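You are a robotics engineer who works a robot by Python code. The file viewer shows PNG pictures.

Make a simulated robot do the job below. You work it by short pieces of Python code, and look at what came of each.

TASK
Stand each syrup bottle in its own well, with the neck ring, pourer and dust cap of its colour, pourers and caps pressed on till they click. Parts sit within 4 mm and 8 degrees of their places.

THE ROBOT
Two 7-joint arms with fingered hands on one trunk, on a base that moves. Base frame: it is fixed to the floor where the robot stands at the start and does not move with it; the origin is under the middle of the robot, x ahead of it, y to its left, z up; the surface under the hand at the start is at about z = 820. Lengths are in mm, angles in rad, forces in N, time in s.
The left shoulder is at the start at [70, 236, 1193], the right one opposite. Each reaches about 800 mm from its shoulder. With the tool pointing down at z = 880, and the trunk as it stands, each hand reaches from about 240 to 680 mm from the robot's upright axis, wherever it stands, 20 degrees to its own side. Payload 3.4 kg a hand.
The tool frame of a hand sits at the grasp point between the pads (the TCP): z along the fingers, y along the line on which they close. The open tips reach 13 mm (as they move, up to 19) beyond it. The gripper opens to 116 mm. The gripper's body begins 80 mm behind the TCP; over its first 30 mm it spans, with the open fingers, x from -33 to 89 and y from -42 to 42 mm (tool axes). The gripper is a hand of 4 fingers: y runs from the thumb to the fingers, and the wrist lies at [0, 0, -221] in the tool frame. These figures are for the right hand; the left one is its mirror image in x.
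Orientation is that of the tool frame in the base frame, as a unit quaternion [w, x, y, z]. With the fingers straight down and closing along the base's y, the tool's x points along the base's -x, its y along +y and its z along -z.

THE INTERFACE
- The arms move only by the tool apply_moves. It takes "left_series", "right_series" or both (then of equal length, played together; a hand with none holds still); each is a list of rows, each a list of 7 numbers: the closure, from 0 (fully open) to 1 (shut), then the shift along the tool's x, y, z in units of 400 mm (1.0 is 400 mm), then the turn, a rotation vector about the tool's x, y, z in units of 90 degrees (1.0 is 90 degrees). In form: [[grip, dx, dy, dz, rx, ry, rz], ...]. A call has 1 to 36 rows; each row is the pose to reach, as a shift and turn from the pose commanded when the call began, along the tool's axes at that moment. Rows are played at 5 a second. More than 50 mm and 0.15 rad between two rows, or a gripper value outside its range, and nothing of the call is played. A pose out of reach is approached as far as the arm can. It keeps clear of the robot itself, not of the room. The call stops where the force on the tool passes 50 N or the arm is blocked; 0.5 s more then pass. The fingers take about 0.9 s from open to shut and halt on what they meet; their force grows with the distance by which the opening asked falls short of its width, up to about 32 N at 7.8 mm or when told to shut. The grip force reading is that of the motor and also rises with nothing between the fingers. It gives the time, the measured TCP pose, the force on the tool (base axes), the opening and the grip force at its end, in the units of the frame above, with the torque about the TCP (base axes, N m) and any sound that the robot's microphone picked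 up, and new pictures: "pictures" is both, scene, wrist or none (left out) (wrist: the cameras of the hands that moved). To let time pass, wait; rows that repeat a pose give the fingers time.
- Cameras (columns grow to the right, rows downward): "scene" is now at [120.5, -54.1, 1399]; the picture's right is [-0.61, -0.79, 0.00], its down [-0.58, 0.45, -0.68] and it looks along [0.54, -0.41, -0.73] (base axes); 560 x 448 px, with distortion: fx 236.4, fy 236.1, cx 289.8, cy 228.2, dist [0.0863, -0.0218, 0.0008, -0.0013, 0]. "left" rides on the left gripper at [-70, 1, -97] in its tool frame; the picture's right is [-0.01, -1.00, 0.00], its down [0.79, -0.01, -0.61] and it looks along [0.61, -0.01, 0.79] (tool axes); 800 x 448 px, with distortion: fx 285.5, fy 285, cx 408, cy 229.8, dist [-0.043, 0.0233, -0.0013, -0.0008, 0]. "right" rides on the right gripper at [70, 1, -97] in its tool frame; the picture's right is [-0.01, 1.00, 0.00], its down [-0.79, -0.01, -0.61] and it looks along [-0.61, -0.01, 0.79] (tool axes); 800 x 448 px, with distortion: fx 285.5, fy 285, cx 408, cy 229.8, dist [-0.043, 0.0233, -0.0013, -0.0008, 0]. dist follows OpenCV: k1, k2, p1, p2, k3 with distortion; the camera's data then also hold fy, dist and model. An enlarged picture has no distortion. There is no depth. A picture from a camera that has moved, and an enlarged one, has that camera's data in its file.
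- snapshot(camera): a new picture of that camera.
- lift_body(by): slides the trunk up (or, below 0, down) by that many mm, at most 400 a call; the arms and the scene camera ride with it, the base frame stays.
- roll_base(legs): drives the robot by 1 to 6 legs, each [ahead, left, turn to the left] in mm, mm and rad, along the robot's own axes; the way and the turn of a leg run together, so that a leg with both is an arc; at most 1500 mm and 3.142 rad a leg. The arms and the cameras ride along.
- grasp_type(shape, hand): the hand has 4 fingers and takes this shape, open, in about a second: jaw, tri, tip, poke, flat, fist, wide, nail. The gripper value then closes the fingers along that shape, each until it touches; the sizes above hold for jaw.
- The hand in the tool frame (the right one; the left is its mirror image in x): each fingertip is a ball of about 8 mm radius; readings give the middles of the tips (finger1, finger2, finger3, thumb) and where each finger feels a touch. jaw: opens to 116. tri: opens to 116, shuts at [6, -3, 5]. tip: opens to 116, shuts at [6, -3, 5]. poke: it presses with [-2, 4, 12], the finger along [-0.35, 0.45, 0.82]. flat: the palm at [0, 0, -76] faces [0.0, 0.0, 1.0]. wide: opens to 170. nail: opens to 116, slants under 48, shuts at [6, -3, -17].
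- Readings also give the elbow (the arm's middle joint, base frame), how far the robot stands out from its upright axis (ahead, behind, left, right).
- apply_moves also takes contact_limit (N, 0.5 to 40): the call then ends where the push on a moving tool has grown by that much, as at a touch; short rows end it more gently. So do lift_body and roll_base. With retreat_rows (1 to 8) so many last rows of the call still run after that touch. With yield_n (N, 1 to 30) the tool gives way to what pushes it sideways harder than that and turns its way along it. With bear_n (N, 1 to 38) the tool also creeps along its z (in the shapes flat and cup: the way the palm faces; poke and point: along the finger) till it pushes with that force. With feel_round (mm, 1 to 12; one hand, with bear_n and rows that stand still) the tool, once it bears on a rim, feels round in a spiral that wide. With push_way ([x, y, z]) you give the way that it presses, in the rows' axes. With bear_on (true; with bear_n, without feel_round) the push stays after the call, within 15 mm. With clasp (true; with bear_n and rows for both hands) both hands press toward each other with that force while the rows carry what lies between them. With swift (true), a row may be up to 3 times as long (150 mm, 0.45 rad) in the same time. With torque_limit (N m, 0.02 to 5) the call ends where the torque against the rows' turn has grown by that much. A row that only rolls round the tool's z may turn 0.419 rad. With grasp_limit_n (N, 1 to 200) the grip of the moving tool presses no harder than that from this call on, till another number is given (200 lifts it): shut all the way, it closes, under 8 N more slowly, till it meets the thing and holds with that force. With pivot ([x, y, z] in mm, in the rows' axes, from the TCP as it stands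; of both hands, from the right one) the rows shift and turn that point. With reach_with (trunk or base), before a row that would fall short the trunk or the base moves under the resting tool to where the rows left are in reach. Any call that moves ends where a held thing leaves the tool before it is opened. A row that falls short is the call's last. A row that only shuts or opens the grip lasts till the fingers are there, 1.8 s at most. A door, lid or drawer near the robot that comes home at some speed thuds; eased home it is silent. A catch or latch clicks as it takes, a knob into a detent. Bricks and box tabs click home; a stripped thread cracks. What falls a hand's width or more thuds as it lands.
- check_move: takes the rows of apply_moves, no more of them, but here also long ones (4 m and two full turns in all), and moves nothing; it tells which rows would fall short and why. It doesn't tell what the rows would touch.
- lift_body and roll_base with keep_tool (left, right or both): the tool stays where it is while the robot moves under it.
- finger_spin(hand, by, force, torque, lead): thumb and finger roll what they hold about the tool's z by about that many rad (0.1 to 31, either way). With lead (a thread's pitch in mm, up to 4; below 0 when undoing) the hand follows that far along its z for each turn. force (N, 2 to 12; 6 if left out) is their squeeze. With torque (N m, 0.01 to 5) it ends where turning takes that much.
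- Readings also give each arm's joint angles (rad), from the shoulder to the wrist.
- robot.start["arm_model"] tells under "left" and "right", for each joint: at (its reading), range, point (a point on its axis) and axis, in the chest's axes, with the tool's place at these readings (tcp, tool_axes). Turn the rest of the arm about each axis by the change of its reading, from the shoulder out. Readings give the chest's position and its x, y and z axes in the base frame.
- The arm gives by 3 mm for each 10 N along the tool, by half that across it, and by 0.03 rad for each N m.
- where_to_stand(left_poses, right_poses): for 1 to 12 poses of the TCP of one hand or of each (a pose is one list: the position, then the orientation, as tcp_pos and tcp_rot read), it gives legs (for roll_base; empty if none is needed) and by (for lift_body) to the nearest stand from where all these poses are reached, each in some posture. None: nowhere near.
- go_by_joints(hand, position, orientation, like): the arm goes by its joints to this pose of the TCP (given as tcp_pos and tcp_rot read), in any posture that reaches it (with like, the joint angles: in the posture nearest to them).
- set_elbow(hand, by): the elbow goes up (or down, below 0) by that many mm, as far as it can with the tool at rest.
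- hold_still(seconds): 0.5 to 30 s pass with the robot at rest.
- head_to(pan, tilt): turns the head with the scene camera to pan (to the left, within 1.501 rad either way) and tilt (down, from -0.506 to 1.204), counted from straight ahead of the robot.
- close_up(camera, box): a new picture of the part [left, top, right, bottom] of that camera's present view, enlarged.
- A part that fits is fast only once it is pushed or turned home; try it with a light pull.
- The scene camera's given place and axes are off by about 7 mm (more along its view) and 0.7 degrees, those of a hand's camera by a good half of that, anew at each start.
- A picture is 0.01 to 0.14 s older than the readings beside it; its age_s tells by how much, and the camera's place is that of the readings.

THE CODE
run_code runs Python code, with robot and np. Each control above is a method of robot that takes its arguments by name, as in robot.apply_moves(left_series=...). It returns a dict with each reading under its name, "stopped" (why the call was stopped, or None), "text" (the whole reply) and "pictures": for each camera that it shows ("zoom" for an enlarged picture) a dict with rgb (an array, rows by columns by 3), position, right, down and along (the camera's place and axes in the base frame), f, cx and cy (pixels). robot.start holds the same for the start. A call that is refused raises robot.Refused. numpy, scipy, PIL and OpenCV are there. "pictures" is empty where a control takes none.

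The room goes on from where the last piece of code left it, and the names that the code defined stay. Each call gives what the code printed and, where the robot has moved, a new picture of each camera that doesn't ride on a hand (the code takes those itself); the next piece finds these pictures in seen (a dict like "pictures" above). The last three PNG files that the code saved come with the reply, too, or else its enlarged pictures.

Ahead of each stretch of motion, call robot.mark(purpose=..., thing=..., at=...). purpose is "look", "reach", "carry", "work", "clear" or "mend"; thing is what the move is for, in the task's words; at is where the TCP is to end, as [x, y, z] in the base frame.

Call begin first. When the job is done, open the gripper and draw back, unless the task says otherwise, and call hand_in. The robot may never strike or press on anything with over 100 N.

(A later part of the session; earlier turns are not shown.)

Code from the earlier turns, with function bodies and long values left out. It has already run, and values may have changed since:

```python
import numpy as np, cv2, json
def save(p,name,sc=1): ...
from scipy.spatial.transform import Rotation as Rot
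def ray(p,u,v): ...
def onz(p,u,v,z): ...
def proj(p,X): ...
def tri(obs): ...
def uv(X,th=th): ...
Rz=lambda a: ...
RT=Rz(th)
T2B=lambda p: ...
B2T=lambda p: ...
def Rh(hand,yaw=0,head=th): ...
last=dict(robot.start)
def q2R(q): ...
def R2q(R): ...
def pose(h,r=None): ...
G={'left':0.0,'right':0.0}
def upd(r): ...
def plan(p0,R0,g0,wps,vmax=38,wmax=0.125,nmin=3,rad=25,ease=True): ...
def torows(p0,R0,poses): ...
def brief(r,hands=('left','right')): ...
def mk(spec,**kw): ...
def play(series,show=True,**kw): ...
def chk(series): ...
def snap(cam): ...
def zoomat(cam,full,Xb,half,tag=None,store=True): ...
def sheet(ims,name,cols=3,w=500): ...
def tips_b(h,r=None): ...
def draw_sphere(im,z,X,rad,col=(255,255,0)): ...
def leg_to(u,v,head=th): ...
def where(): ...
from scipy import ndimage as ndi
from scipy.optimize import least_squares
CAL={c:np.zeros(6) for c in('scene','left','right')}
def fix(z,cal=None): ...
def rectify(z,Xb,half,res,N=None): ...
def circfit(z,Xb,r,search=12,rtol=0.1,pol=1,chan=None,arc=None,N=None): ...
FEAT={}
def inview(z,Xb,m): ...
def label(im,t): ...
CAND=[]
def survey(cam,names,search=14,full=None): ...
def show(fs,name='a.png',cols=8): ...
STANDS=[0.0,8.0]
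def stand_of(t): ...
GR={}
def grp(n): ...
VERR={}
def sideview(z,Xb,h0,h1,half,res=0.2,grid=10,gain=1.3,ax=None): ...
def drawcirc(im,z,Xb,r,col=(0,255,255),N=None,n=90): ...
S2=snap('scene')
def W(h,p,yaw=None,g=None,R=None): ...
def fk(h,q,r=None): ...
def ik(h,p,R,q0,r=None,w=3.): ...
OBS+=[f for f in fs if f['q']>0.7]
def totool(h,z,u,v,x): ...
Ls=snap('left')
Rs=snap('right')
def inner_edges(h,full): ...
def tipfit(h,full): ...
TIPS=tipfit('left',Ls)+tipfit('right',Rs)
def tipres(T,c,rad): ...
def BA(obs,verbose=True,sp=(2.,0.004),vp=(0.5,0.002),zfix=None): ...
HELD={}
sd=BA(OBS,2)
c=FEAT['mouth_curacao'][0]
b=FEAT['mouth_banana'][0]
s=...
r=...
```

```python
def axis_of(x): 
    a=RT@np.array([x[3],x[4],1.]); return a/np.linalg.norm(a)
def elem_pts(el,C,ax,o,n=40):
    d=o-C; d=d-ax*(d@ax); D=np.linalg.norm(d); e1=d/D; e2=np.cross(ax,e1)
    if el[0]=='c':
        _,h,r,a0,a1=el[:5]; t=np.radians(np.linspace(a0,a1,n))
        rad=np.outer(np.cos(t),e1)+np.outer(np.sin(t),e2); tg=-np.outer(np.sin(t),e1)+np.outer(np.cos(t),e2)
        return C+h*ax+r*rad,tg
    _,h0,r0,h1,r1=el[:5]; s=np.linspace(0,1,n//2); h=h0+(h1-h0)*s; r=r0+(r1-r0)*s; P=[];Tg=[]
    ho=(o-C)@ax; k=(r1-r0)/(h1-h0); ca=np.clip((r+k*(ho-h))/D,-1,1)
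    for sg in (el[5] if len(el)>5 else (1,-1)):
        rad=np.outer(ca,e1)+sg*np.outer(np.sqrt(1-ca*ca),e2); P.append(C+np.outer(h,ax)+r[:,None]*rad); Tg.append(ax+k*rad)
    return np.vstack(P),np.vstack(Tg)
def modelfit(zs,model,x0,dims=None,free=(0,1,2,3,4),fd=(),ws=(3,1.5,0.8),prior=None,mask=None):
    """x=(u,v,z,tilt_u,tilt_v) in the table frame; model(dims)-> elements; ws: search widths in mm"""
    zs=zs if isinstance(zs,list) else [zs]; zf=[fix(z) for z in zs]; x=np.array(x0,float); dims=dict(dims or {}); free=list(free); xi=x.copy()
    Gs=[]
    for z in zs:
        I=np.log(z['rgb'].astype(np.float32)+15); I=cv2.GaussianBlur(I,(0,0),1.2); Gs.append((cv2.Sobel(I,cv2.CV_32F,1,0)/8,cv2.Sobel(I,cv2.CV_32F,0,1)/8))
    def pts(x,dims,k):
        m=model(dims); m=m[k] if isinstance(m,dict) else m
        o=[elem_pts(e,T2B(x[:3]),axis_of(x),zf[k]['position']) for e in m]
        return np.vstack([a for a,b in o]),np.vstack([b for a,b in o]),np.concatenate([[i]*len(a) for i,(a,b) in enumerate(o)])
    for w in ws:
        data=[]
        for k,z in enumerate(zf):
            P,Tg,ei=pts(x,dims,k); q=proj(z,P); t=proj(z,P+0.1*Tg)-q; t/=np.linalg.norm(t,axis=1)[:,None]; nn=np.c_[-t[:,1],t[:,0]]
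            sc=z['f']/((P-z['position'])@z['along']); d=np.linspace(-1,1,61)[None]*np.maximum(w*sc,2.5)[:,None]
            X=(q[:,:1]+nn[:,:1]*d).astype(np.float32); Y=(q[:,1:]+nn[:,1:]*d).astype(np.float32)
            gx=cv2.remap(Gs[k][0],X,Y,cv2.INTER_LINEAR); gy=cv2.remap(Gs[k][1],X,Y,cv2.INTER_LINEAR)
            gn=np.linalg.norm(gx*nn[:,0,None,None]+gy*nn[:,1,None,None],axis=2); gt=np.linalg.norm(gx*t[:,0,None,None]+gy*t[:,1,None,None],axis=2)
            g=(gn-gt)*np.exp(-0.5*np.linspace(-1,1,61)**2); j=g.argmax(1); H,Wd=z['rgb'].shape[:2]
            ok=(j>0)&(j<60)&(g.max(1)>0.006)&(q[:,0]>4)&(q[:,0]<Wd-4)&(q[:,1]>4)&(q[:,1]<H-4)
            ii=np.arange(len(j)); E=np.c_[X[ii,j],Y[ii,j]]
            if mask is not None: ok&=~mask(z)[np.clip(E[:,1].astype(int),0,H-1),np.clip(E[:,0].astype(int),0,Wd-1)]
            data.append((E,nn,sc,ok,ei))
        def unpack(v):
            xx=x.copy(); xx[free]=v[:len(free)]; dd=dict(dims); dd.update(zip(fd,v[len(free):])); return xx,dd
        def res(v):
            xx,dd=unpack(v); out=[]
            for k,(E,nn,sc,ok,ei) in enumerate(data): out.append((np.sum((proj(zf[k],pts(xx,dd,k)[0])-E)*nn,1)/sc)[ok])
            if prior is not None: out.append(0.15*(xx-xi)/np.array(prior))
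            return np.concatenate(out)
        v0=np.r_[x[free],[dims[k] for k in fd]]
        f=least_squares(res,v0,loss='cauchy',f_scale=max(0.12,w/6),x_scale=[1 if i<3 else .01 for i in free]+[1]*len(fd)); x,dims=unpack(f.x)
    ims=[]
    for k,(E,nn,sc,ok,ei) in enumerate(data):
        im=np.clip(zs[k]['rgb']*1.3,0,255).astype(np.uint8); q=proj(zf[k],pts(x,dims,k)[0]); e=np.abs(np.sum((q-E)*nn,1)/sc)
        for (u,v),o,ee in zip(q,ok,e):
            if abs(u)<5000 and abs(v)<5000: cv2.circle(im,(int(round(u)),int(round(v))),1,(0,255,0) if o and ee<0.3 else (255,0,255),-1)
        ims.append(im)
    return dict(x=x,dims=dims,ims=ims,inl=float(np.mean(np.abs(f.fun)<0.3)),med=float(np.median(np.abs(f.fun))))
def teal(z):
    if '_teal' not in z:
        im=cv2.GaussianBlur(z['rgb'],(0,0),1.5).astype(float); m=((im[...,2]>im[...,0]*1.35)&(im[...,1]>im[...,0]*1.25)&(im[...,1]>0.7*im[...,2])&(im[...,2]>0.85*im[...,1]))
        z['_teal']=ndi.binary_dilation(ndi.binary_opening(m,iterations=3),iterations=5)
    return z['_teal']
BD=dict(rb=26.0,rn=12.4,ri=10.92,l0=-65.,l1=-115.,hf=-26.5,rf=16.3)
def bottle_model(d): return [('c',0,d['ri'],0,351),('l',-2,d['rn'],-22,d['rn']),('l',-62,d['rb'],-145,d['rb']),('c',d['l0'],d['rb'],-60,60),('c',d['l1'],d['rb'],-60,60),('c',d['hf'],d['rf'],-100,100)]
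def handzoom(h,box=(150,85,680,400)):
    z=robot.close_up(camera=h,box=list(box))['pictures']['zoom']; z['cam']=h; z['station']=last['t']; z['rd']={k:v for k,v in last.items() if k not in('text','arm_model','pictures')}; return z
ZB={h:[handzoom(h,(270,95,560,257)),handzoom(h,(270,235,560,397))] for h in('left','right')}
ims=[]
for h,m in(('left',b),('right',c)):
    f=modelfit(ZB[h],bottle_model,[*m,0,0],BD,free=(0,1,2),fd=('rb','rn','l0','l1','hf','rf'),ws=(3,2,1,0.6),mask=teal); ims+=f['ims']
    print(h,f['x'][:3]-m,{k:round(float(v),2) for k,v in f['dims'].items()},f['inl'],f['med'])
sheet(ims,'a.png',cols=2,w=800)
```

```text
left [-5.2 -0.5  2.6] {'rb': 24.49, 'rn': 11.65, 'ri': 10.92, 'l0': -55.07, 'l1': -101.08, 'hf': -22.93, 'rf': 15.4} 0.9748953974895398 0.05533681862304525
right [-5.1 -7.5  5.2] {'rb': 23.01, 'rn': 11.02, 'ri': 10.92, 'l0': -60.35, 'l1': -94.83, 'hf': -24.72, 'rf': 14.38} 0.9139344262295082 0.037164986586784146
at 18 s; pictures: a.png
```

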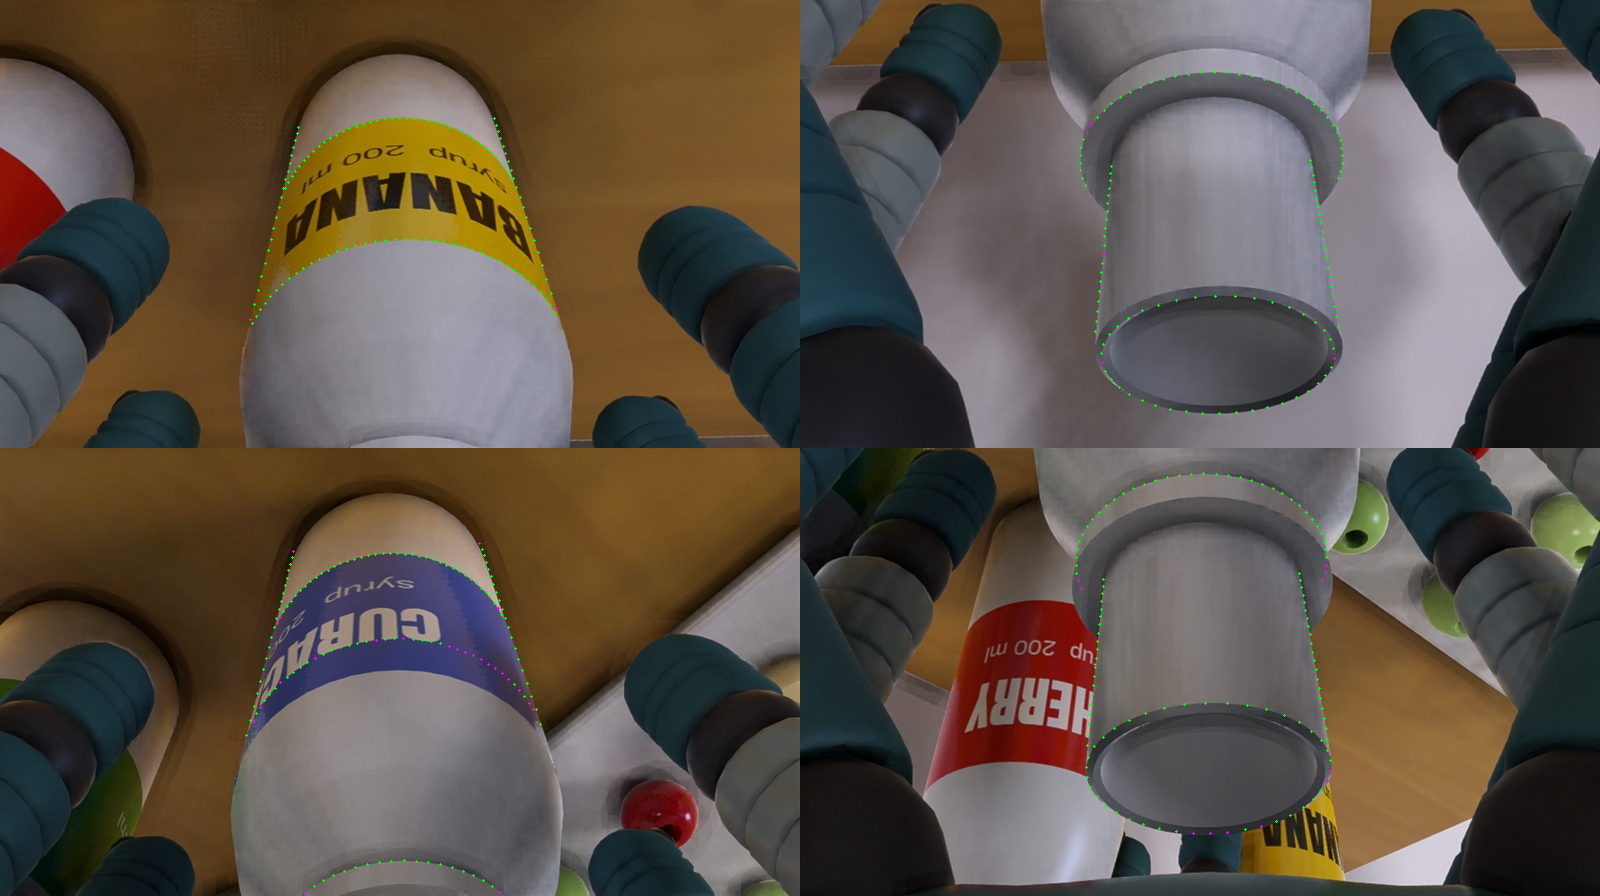

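```python
BD=dict(rb=26.0,rn=12.4,ri=10.92,l0=-61.,l1=-110.,hf=-26.5,rf=16.3)
def bottle_model(d): return [('c',0,d['rn'],0,351),('l',-2,d['rn'],-22,d['rn']),('l',-62,d['rb'],-145,d['rb']),('c',d['l0'],d['rb'],-60,60),('c',d['l1'],d['rb'],-60,60),('c',d['hf'],d['rf'],-100,100)]
ims=[]
for h,m in(('left',b),('right',c)):
    f=modelfit(ZB[h],bottle_model,[*m,0,0],BD,free=(0,1,2),fd=('rb','rn','l0','l1','hf','rf'),ws=(1.5,1,0.6,0.5),mask=teal,prior=[.3,.3,.3,1,1]); ims+=f['ims']
    print(h,f['x'][:3]-m,{k:round(float(v),2) for k,v in f['dims'].items()},f['inl'],f['med'])
sheet(ims,'a.png',cols=2,w=800)
```

```text
left [-0.  -0.5 -0.5] {'rb': 26.22, 'rn': 12.51, 'ri': 10.92, 'l0': -58.57, 'l1': -107.89, 'hf': -24.1, 'rf': 16.5} 0.9755102040816327 0.04971644962050945
right [ 1.7 -0.8 -0. ] {'rb': 26.36, 'rn': 12.58, 'ri': 10.92, 'l0': -58.39, 'l1': -108.46, 'hf': -28.41, 'rf': 16.41} 0.94921875 0.035930576777417754
at 18 s; pictures: a.png
```

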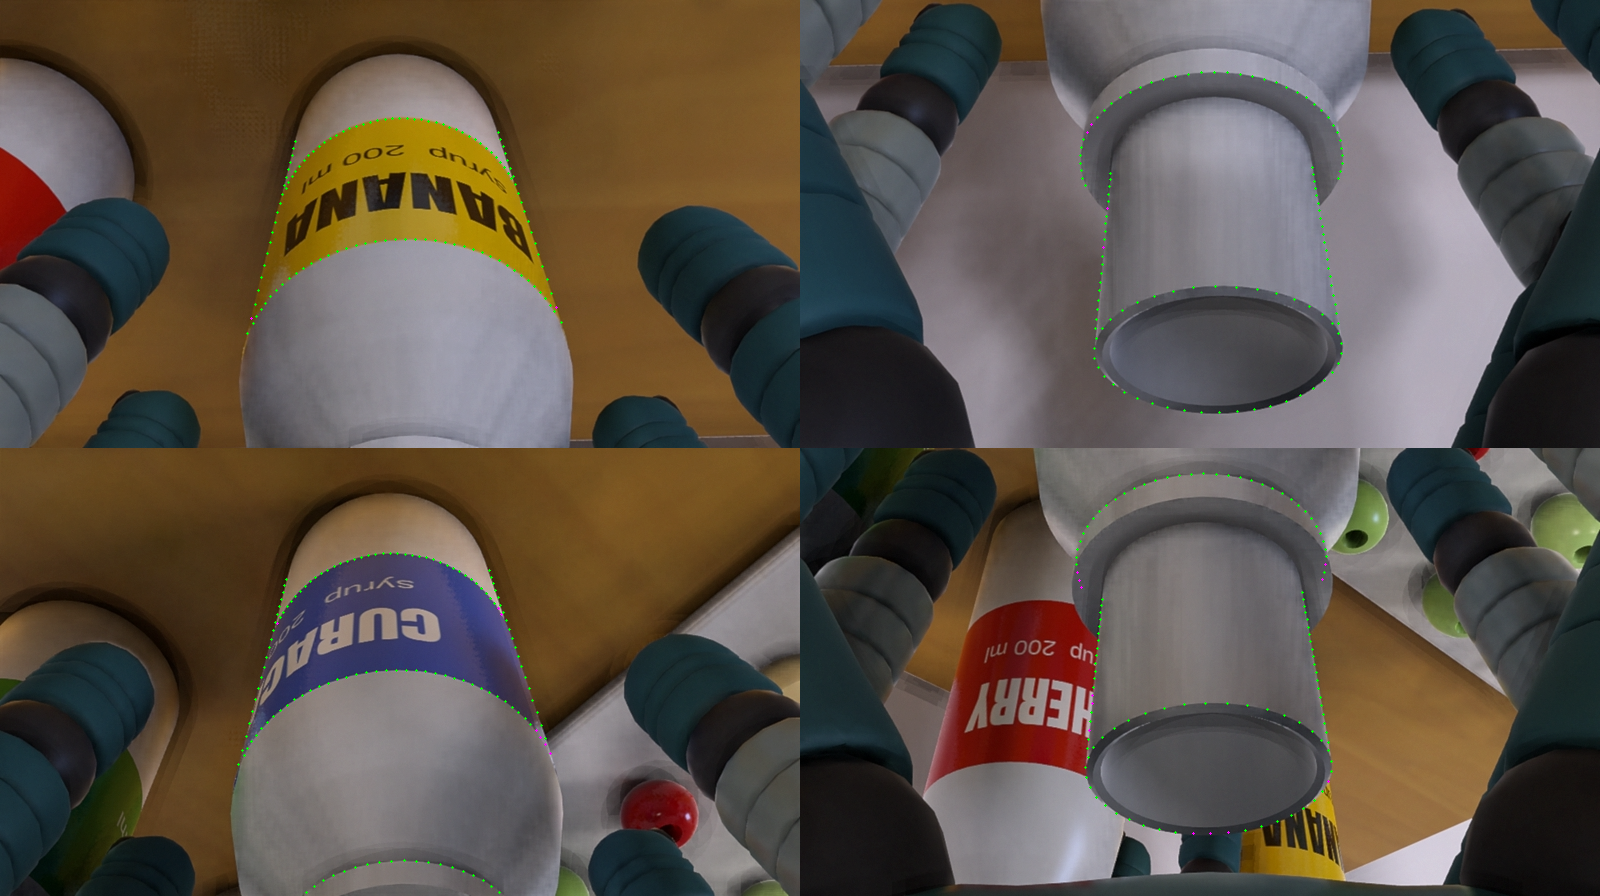

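```python
BD=dict(rb=26.1,rn=12.45,ri=10.92,l0=-58.2,l1=-107.6,hf=-24.0,rf=16.4)
r=play({'left_series':[[1,0,0,0,0,0,0]],'right_series':[[1,0,0,0,0,0,0]]},grasp_limit_n=20)
print(r['text'])
def held_bottle(h,guess=(0,0,-61),axis=(0,0,-1),ws=(2,1.2,0.8,0.5)):
    zs=[handzoom(h,(270,95,560,257)),handzoom(h,(270,235,560,397))]; p,R=pose(h)
    a=RT.T@R@np.array(axis,float)
    f=modelfit(zs,bottle_model,[*B2T(p+R@np.array(guess)),a[0]/a[2],a[1]/a[2]],BD,ws=ws,mask=teal); x=f['x']
    m=R.T@(T2B(x[:3])-p); ax=R.T@axis_of(x); f['m']=m; f['ax']=ax
    print(h,'mouth T',x[:3],'tilt mrad',x[3:]*1000,'| in tool: mouth',m,'foot',m-156*ax,'inl %.2f med %.3f'%(f['inl'],f['med']))
    return f
HB={h:held_bottle(h) for h in('left','right')}
sheet(HB['left']['ims']+HB['right']['ims'],'a.png',cols=2,w=700)
```

```text
t 19.9 stopped: None {}
  left T [719.7 479.8 915.4] z-axis [-0.002, -0.001, -1.0] F [ 0.  -0.8  0.4] gap 32.9 gf 20.0 q [1.517, 0.611, -1.676, 1.562, -1.618, 1.431, 2.485]
  right T [597.9 333.2 915.9] z-axis [-0.003, 0.0, -1.0] F [ 0.  -0.2  0.2] gap 33.6 gf 19.9 q [1.457, 0.365, -1.637, 1.85, -1.703, 1.497, 2.299]
t: 19.9
left_tcp_pos: [864.9, 6.9, 915.4]
left_tcp_rot: [0.0, 0.951, -0.31, -0.001]
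left_force: [-0.4, -0.7, 0.4]
left_mean force: [-0.07, 0.16, 0.21]
left_ft_torque: [0.02, 0.03, -0.01]
left_finger_gap: 32.9
left_finger_force: 20.0
left_shape: jaw
left_fingertips: [[-19.1, 24.1, 4.5], [19.3, 25.4, 4.4], [19.4, -22.5, 3.5], [-19.2, -21.3, 3.8]]
left_touch: [[-14.5, 21.1, 3.9], [14.7, 23.1, 3.6], [15.9, -20.4, 3.4], [-16.0, -18.1, 3.6]]
left_joint angles: [1.517, 0.611, -1.676, 1.562, -1.618, 1.431, 2.485]
left_elbow: [830.3, 307.1, 1179.6]
right_tcp_pos: [682.7, -48.9, 915.9]
right_tcp_rot: [-0.001, -0.087, 0.996, 0.001]
right_force: [-0.1, -0.2, 0.2]
right_mean force: [0.14, 0.12, 0.04]
right_ft_torque: [-0.02, -0.03, 0.0]
right_finger_gap: 33.6
right_finger_force: 19.9
right_shape: jaw
right_fingertips: [[19.0, 23.9, 3.0], [-18.9, 25.4, 4.6], [-19.3, -25.1, 3.8], [19.0, -22.7, 2.4]]
right_touch: [[14.7, 20.7, 3.2], [-14.9, 21.7, 3.7], [-15.6, -19.4, 4.4], [16.3, -18.0, 4.5]]
right_joint angles: [1.457, 0.365, -1.637, 1.85, -1.703, 1.497, 2.299]
right_elbow: [469.0, -265.7, 1162.8]
left joints allow a turn about the tool's z of: [5.411, -0.524]
right joints allow a turn about the tool's z of: [0.698, -5.236]
trunk travel left (down, up): [-701.0, 239.0]
robot x, y, heading: [361.9, 175.5, -0.588]
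stands out: [560.0, 263.0, 438.0, 360.0]
chest position: [367.2, 171.7, 1195.5]
chest axes: [[0.8308, -0.5566, -0.0033], [0.5566, 0.8308, -0.0005], [0.003, -0.0014, 1.0]]
head pan, tilt: [0.0, 0.852]
left mouth T [721.  478.8 977.1] tilt mrad [ 5.2 -3.8] | in tool: mouth [  1.2   1.  -61.7] foot [ 0.7  0.3 94.3] inl 1.00 med 0.032
right mouth T [598.3 334.4 977. ] tilt mrad [ 3.2 20.2] | in tool: mouth [ -1.    0.7 -61.1] foot [ 1.2 -1.6 94.8] inl 0.98 med 0.034
at 20 s; pictures: scene, a.png
```

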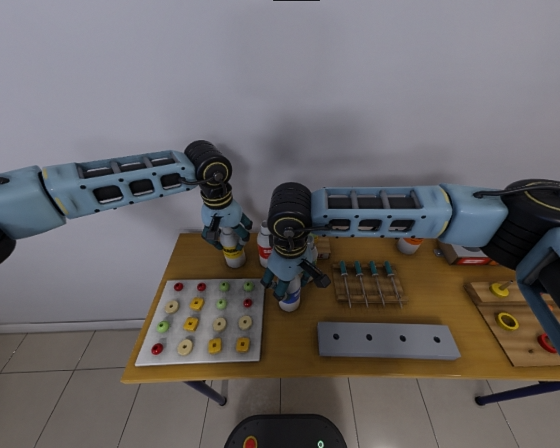

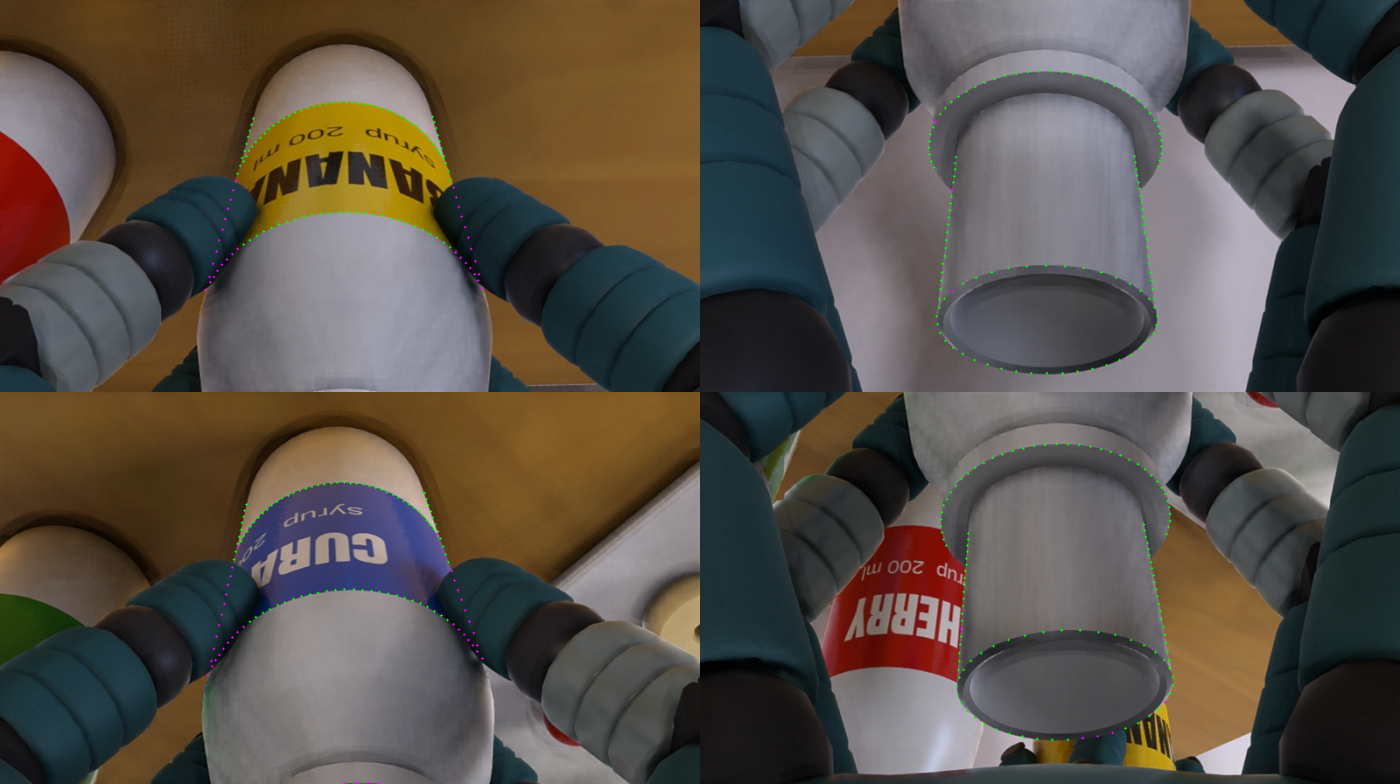

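```python
print('foot',B2T(onz(fix(S2),962/2,800/2,10)))
pl=B2T(pose('left')[0]); pr=B2T(pose('right')[0])
s=mk({'right':[W('right',[pr[0],pr[1],1010]),W('right',[pr[0]+15,pr[1]-35,1098],0.55),W('right',[742,207,1098],-0.2)],
      'left':[W('left',[pl[0],pl[1],1010]),W('left',[pl[0],pl[1],1098]),W('left',[742,377,1098],-0.05)]},vmax=26,wmax=0.1)
r=robot.check_move(**s); print(r['text'][:300], len(s['left_series']))
if 'every row is in reach' in r['text']:
    robot.mark(purpose='carry',thing='curacao and banana syrup bottles',at=T2B([741,-498,917]).tolist())
    r=play(s,pictures='wrist'); sheet([r['pictures']['left'],r['pictures']['right']],'a.png',cols=1,w=900)
    HB={h:held_bottle(h,HB[h]['m'],HB[h]['ax']) for h in('left','right')}
```

```text
foot [ 489.8 -554.3   10. ]
every row is in reach
left fingertips at the last pose, as now bent (base frame): [[798.0, -100.0, 1092.0], [828.0, -124.0, 1092.0], [857.0, -85.0, 1092.0], [825.0, -64.0, 1092.0]]
right fingertips at the last pose, as now bent (base frame): [[736.0, -202.0, 1093.0], [764.0, -228.0, 1092.0], [729.0, 17
t 24.9 stopped: None {}
  right T [ 739.4  206.4 1098.1] z-axis [0.006, 0.003, -1.0] F [-0.  -0.7  0.1] gap 33.6 gf 19.8 q [1.812, 0.499, -1.524, 1.354, -1.401, 1.766, 2.641]
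  left T [ 742.5  376.7 1097.1] z-axis [-0.002, -0.001, -1.0] F [-0.1  0.1 -0.8] gap 32.3 gf 19.9 q [1.822, 0.213, -1.541, 1.152, -1.381, 1.744, 2.489]
left mouth T [ 742.8  375.2 1159.7] tilt mrad [ 3.2 -5.3] | in tool: mouth [  0.2   1.5 -62.6] foot [-0.   0.6 93.4] inl 0.99 med 0.035
right mouth T [ 740.7  208.9 1159.2] tilt mrad [11.8  2.5] | in tool: mouth [ -1.    3.  -61.1] foot [ 1.4  1.6 94.8] inl 0.98 med 0.034
at 25 s; pictures: scene, a.png
```

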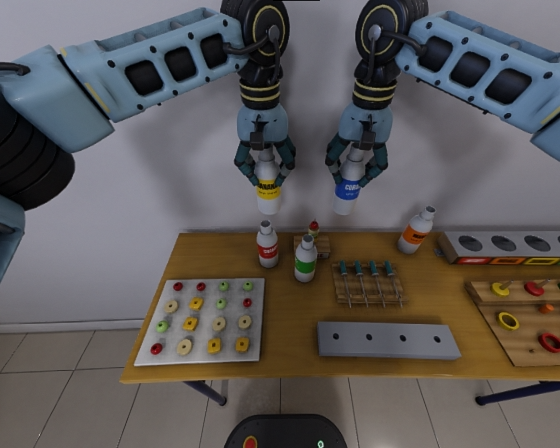

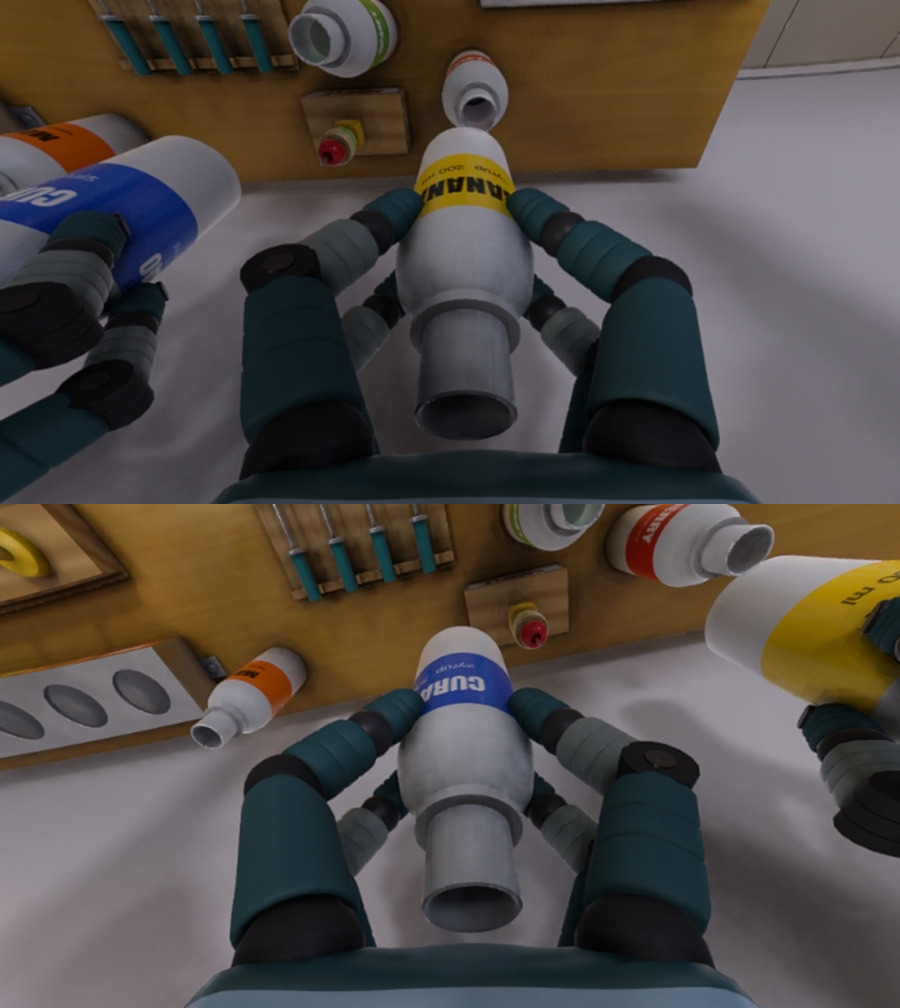

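```python
fs=survey('right',['mouth_cherry','mouth_mango','well_cherry','well_mango','well_banana'],search=5)+survey('left',['mouth_cherry','mouth_mint'],search=5)
OBS+=[f for f in fs if f['q']>0.8]
lg=leg_to(201,-360,-0.583); print(lg)
STANDS.append(last['t']+0.1)
r=upd(robot.roll_base(legs=[lg])); brief(r); where()
allf=[n for n in FEAT if n.split('_')[0] in('well','ring','spout')]
f2=survey('scene',allf+['mouth_mango'],search=6)+survey('right',allf,search=6)+survey('left',allf+['mouth_mango'],search=6)
show(fs+f2,'b.png')
sheet([snap('left'),snap('right')],'a.png',cols=1,w=900)
```

```text
[-1.659359804150825, -705.1495840885491, 0.0050000000000000044]
t 30.0 stopped: None {}
  left T [ 734.1 -336.2 1096.9] z-axis [-0.002, -0.001, -1.0] F [-0.4  0.4 -0.1] gap 32.5 gf 20.4 q [1.822, 0.215, -1.541, 1.152, -1.381, 1.742, 2.489]
  right T [ 732.9 -506.3 1098.1] z-axis [0.007, 0.003, -1.0] F [-0.4 -0.1 -0.8] gap 33.4 gf 19.7 q [1.812, 0.497, -1.524, 1.351, -1.401, 1.766, 2.639]
base T [ 201.6 -369.1    0. ] heading -0.59 chest [ 204.9 -369.3 1193.5]
at 30 s; pictures: scene, b.png, a.png
```

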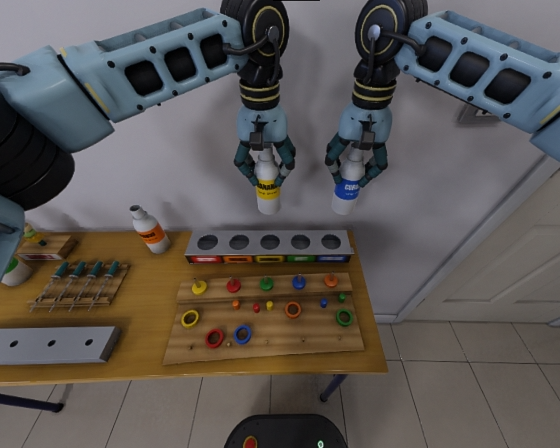

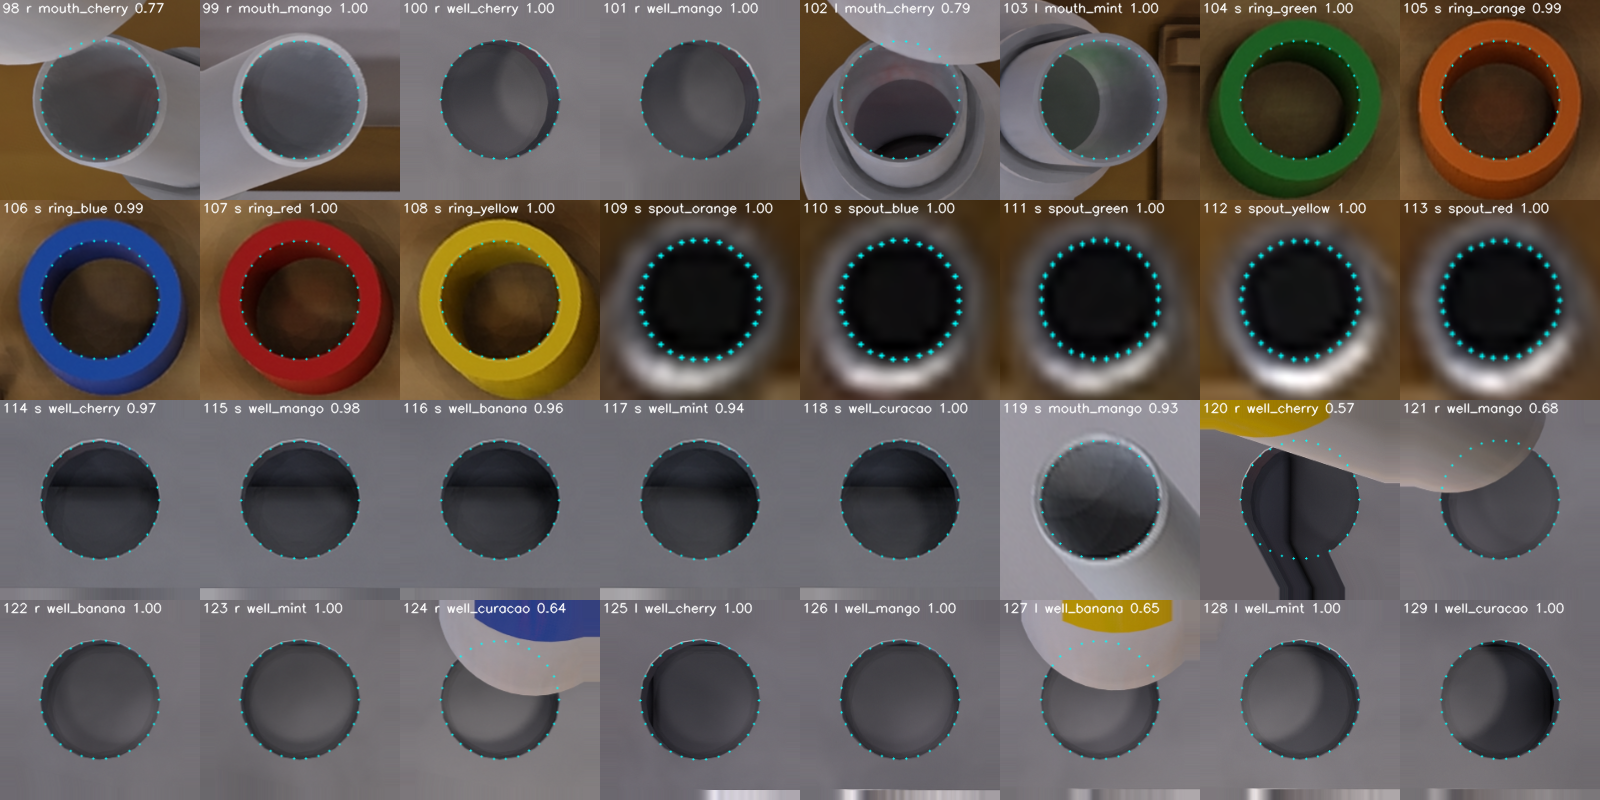

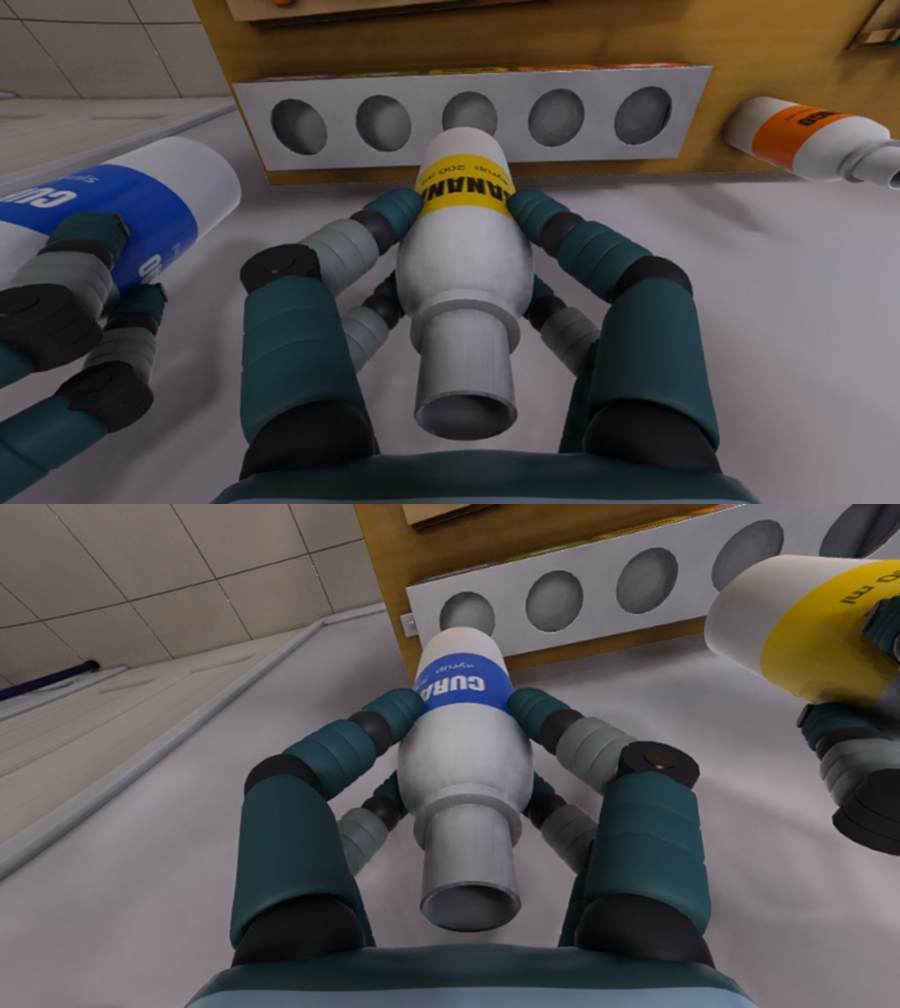

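```python
OBS+=[f for f in f2 if f['q']>0.9]
sd=BA(OBS,1)
for n,f in FEAT.items():
    if 'well' in n: print(n,f[0],sd.get(n))
HB={h:held_bottle(h,HB[h]['m'],HB[h]['ax']) for h in('left','right')}
def upright(R,ax_t):
    """turn R least so that the held axis ax_t (tool frame) stands upright"""
    a=R@ax_t; v=np.cross(a,[0,0,1.]); return Rot.from_rotvec(v/ max(np.linalg.norm(v),1e-12)*np.arcsin(np.linalg.norm(v))).as_matrix()@R
def place_pose(h,pt_t,ax_t,target,yaw):
    R=upright(Rh(h,yaw),ax_t); return T2B(target)-R@pt_t,R
WELL={'left':'banana','right':'curacao'}; YAW={'left':-0.05,'right':-0.2}
spec={}
for h in WELL:
    w=FEAT['well_'+WELL[h]][0]; foot=HB[h]['m']-156*HB[h]['ax']
    p,R=place_pose(h,foot,HB[h]['ax'],w+[0,0,8],YAW[h]); spec[h]=[(p+[0,0,50],R,None),(p,R,None)]
s=mk(spec,vmax=26)
r=robot.check_move(**s); print(r['text'][:30], len(s['left_series']))
if 'every row is in reach' in r['text']:
    r=play(s,pictures='wrist'); sheet([r['pictures']['left'],r['pictures']['right']],'a.png',cols=1,w=900)
    HB={h:held_bottle(h,HB[h]['m'],HB[h]['ax']) for h in('left','right')}
    f2=survey('right',['well_mint','well_mango'],search=4)+survey('left',['well_mint','well_mango','well_cherry'],search=4)
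    show(f2,'b.png')
    for f in f2: print(f['cam'],f['name'],B2T(f['C'])-FEAT[f['name']][0],round(f['r'],2),f['q'])
```

```text
scene [1.6 7.1 4.4] [-0.8 13.4 -1.5] sd [0.8 1.1 0.9] [2.1 1.7 1.6]
left [-2.6 -3.  -6.2] [ 2.2 -2.5 -3.3] sd [0.4 0.4 0.7] [2.1 2.1 1.6]
right [-2.2 -1.3 -7.1] [ 1.9 -0.8  6.2] sd [0.4 0.4 0.7] [1.7 1.6 1.6]
{'hole': ([850.77, 6.25], 0.9), 'mouth': ([975.7, 10.92], 0.7), 'ring': ([838.91, 13.13], 0.9), 'spout': ([896.86, 1.87], 0.8), 'well': ([866.58, 27.28], 0.8)}
stand 0 [0.7 0.2 0.5] sd [1.  1.  1.7]
stand 1 [ 0.4 -0.7  0.3] sd [1.3 1.  1.5]
('left', 30.0) [-0.1 -0.3  0.1  1.1 -0.1 -0.3] n 4 rms 0.05
('right', 30.0) [ 0.1  0.1  0.  -0.6  0.5  0.4] n 2 rms 0.02
('scene', 30.0) [-0.   0.  -0.   0.2 -0.  -0.2] n 16 rms 0.04
rms 0.07 worst [(42, 'mouth_mango', 0.3), (84, 'mouth_cherry', 0.2), (101, 'well_mango', 0.2), (64, 'well_mango', 0.2)]
well_cherry [ 741.5 -159.8  866.6] [0.9 0.8]
well_mango [ 741.1 -244.7  866.6] [0.8 0.7]
well_banana [ 740.7 -329.8  866.6] [0.9 0.7]
well_mint [ 740.3 -414.8  866.6] [0.8 0.6]
well_curacao [ 740.  -499.9  866.6] [0.9 0.7]
left mouth T [ 735.1 -337.  1160.7] tilt mrad [ 4.5 -6.2] | in tool: mouth [  1.    0.8 -63.8] foot [ 0.5 -0.3 92.1] inl 0.98 med 0.034
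right mouth T [ 733.2 -505.9 1159.7] tilt mrad [7.9 0.1] | in tool: mouth [ -0.6   0.8 -61.6] foot [ 1.6 -0.2 94.4] inl 0.98 med 0.037
every row is in reach
left fin 7
t 32.1 stopped: None {}
  left T [ 740.5 -327.4  966.9] z-axis [0.006, -0.007, -1.0] F [-0.2  0.3 -1.1] gap 32.5 gf 20.3 q [1.616, 0.278, -1.651, 1.258, -1.513, 1.508, 2.508]
  right T [ 741.7 -500.2  969.6] z-axis [0.012, 0.002, -1.0] F [-0.1 -0.2 -0.4] gap 33.2 gf 20.4 q [1.606, 0.511, -1.621, 1.408, -1.546, 1.531, 2.658]
left mouth T [ 740.9 -329.2 1030.7] tilt mrad [-3.   2.3] | in tool: mouth [  0.8   2.1 -63.7] foot [ 0.3  1.5 92.3] inl 0.99 med 0.034
right mouth T [ 740.  -502.1 1031.6] tilt mrad [-1.8 -0.7] | in tool: mouth [  0.6  -1.9 -62. ] foot [ 2.1 -2.5 94. ] inl 0.98 med 0.040
right well_mint [-1.  -1.6  0. ] 27.4 1.0
left well_mint [ 0.5 -0.4  0. ] 27.49 1.0
left well_mango [1.  0.1 0. ] 27.4 1.0
left well_cherry [1.3 0.2 0. ] 27.34 0.9833333333333333
at 32 s; pictures: scene, a.png, b.png
```

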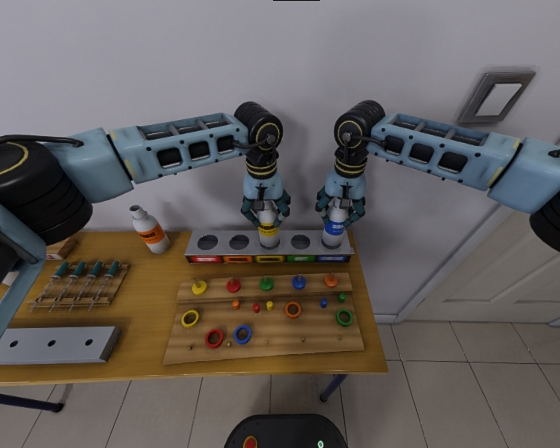

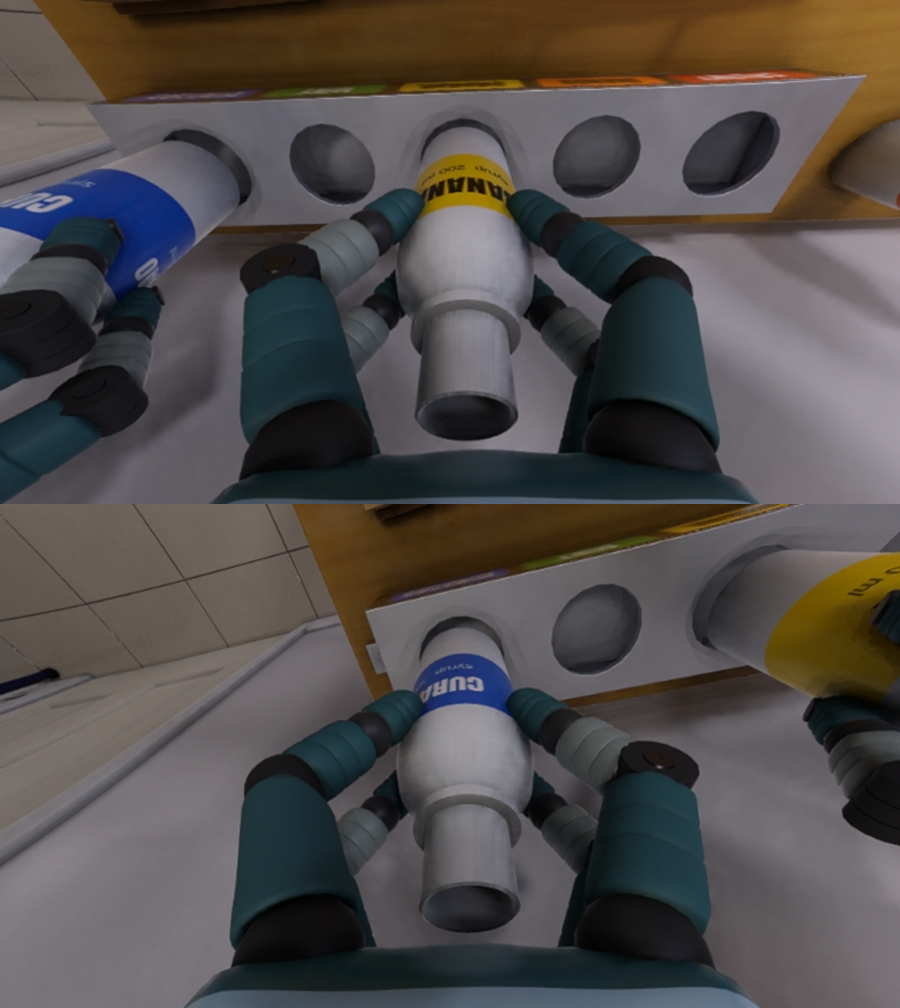

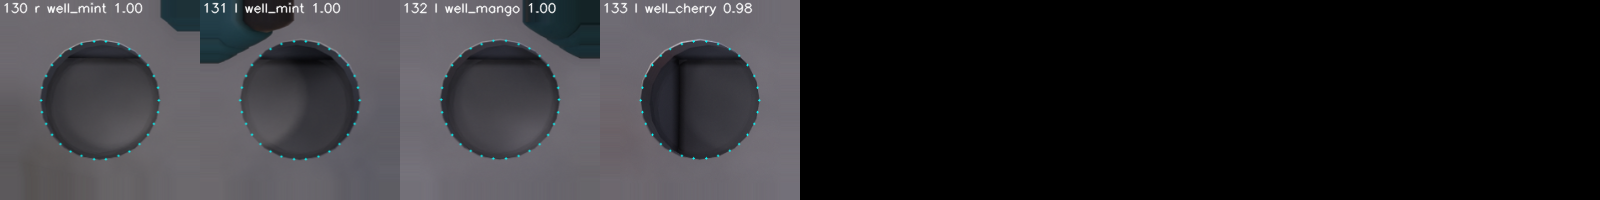

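```python
seen_=set()
for f in CAND:
    z=f['z']; k=(z['cam'],z['station'])
    if z['cam']=='scene' or k in seen_: continue
    seen_.add(k); p,R=pose(z['cam'],z['rd']); A=np.stack([z['right'],z['down'],z['along']],1)
    print(k,R.T@(z['position']-p),np.round(R.T@A[:,2],4).tolist(),np.round(R.T@A[:,0],4).tolist())
r=robot.snapshot(camera='right'); print(r.keys()); print(r['pictures']['right']['position'],f2[0]['z']['position'])
print(r['text'])
```

```text
('right', 10.7) [ 72.1   3.  -97. ] [-0.6059, -0.006, 0.7956] [-0.0095, 1.0, 0.0002]
('left', 10.7) [-69.7   1.8 -97.2] [0.6056, -0.0049, 0.7957] [-0.0078, -1.0, -0.0004]
('right', 6.2) [ 69.8   1.6 -97.4] [-0.606, -0.0049, 0.7954] [-0.0108, 1.0, -0.002]
('left', 6.2) [-68.3   1.1 -97.7] [0.6067, -0.0088, 0.7949] [-0.0104, -0.9999, -0.0029]
('right', 13.3) [ 69.4   0.7 -95.7] [-0.6084, -0.0065, 0.7936] [-0.0088, 0.9999, 0.0015]
('right', 16.0) [ 69.8   1.  -96.8] [-0.6087, -0.0035, 0.7934] [-0.0088, 1.0, -0.0024]
('left', 16.0) [-69.9   1.5 -97.2] [0.6071, -0.0064, 0.7946] [-0.0068, -1.0, -0.0029]
('right', 24.9) [ 69.8   2.9 -96.8] [-0.6064, -0.0048, 0.7952] [-0.0067, 1.0, 0.0009]
('left', 24.9) [-70.2   0.9 -96.8] [0.6087, -0.0042, 0.7934] [-0.0073, -1.0, 0.0003]
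('right', 30.0) [ 69.9   1.2 -97.4] [-0.604, -0.0068, 0.7969] [-0.0092, 1.0, 0.0016]
('left', 30.0) [-69.6   0.4 -98.3] [0.6078, -0.0073, 0.7941] [-0.0106, -0.9999, -0.001]
('right', 32.1) [ 71.4  -1.5 -97.6] [-0.6064, -0.0055, 0.7952] [-0.008, 0.9999, 0.0007]
('left', 32.1) [-69.8   1.8 -98. ] [0.6086, -0.0052, 0.7934] [-0.0076, -0.9999, -0.0005]
dict_keys(['stopped', 'text', 'taken', 'pictures'])
[ 293.5 -775.2 1066.4] [ 293.5 -775.2 1066.4]
taken
at 32 s; pictures: none, as the robot has not moved
```

```python
def well_err(h,name,hb):
    w=FEAT['well_'+name][0]; z=handzoom(h,(300,60,530,189))
    f=modelfit(z,lambda d:[('c',0,27.3,-62,62)],[*w,0,0],free=(0,1),ws=(3,1.5,0.8),mask=teal); x=hb['x']
    foot=x[:3]-156*np.r_[x[3:],1]; print(h,'well seen',f['x'][:2]-w[:2],'inl %.2f'%f['inl'],'foot',foot,'foot-well',foot-f['x'][:3])
    return f['x'][:3]-foot,f['ims'][0]
E={};ims=[]
for h in WELL: E[h],im=well_err(h,WELL[h],HB[h]); ims.append(im)
sheet(ims,'a.png',cols=2,w=700)
```

```text
left well seen [ 0.5 -0.1] inl 1.00 foot [ 741.3 -329.5  874.7] foot-well [0.1 0.3 8.1]
right well seen [-1.3 -1.5] inl 1.00 foot [ 740.3 -502.   875.6] foot-well [ 1.6 -0.6  9. ]
at 32 s; pictures: a.png
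```

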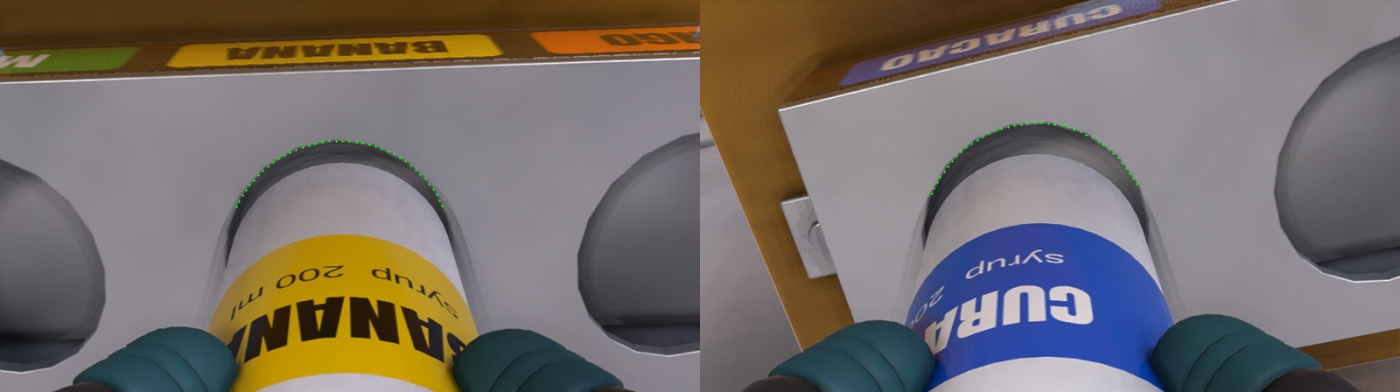

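```python
def relrows(h,ds,g=None,R=None):
    """rows from shifts in the table frame, counted from the present pose"""
    p,R0=pose(h); gs=[G[h] if g is None else g]*len(ds) if not isinstance(g,(list,tuple,np.ndarray)) else g
    return torows(p,R0,[(p+T2B(d),R0 if R is None else R,gg) for d,gg in zip(ds,gs)])
s={}
for h in WELL:
    e=E[h]; tot=e[2]-(866.6-819.5)
    s[h+'_series']=relrows(h,[[e[0],e[1],d] for d in np.linspace(-3,tot,12)])
r=play(s,contact_limit=5,pictures='wrist'); print(r['text'][:300])
HB={h:held_bottle(h,HB[h]['m'],HB[h]['ax']) for h in('left','right')}
sheet([r['pictures']['left'],r['pictures']['right']],'a.png',cols=1,w=900)
```

```text
t 35.2 stopped: stopped in row 12 (left hand): the force on the tool changed by as much as was asked; the commanded pose now lies on the row's line, as far along as the tool got {}
  left T [ 741.1 -326.9  917. ] z-axis [0.006, -0.007, -1.0] F [-0.2  0.7  0.8] gap 32.5 gf 19.5 q [1.538, 0.267, -1.691, 1.239, -1.564, 1.426, 2.505]
  right T [ 740.1 -499.   920.4] z-axis [0.012, 0.002, -1.0] F [ 0.3 -0.3 -0.6] gap 33.1 gf 20.0 q [1.524, 0.503, -1.658, 1.4, -1.604, 1.445, 2.665]
t: 35.2
left_tcp_pos: [440.8, -679.6, 917.0]
left_tcp_rot: [0.004, 0.951, -0.31, 0.002]
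left_force: [0.2, 0.7, 0.8]
left_ft_torque: [0.02, 0.03, -0.01]
left_finger_gap: 32.5
left_finger_force: 19.5
left_shape: jaw
left_fingertips: [[-19.1, 24.1, 4.5], [19.3, 25.4, 4.4], [19.4, -22.5, 3.5], [-19.2, -
left mouth T [ 741.  -329.3  980.4] tilt mrad [0.7 3.3] | in tool: mouth [  0.4   2.8 -63.4] foot [-0.7  2.3 92.6] inl 0.96 med 0.038
right mouth T [ 738.4 -499.3  980.4] tilt mrad [-1.9 -0.7] | in tool: mouth [  0.9  -0.4 -60. ] foot [ 2.4 -0.9 96. ] inl 0.94 med 0.042
at 35 s; pictures: scene, a.png
```

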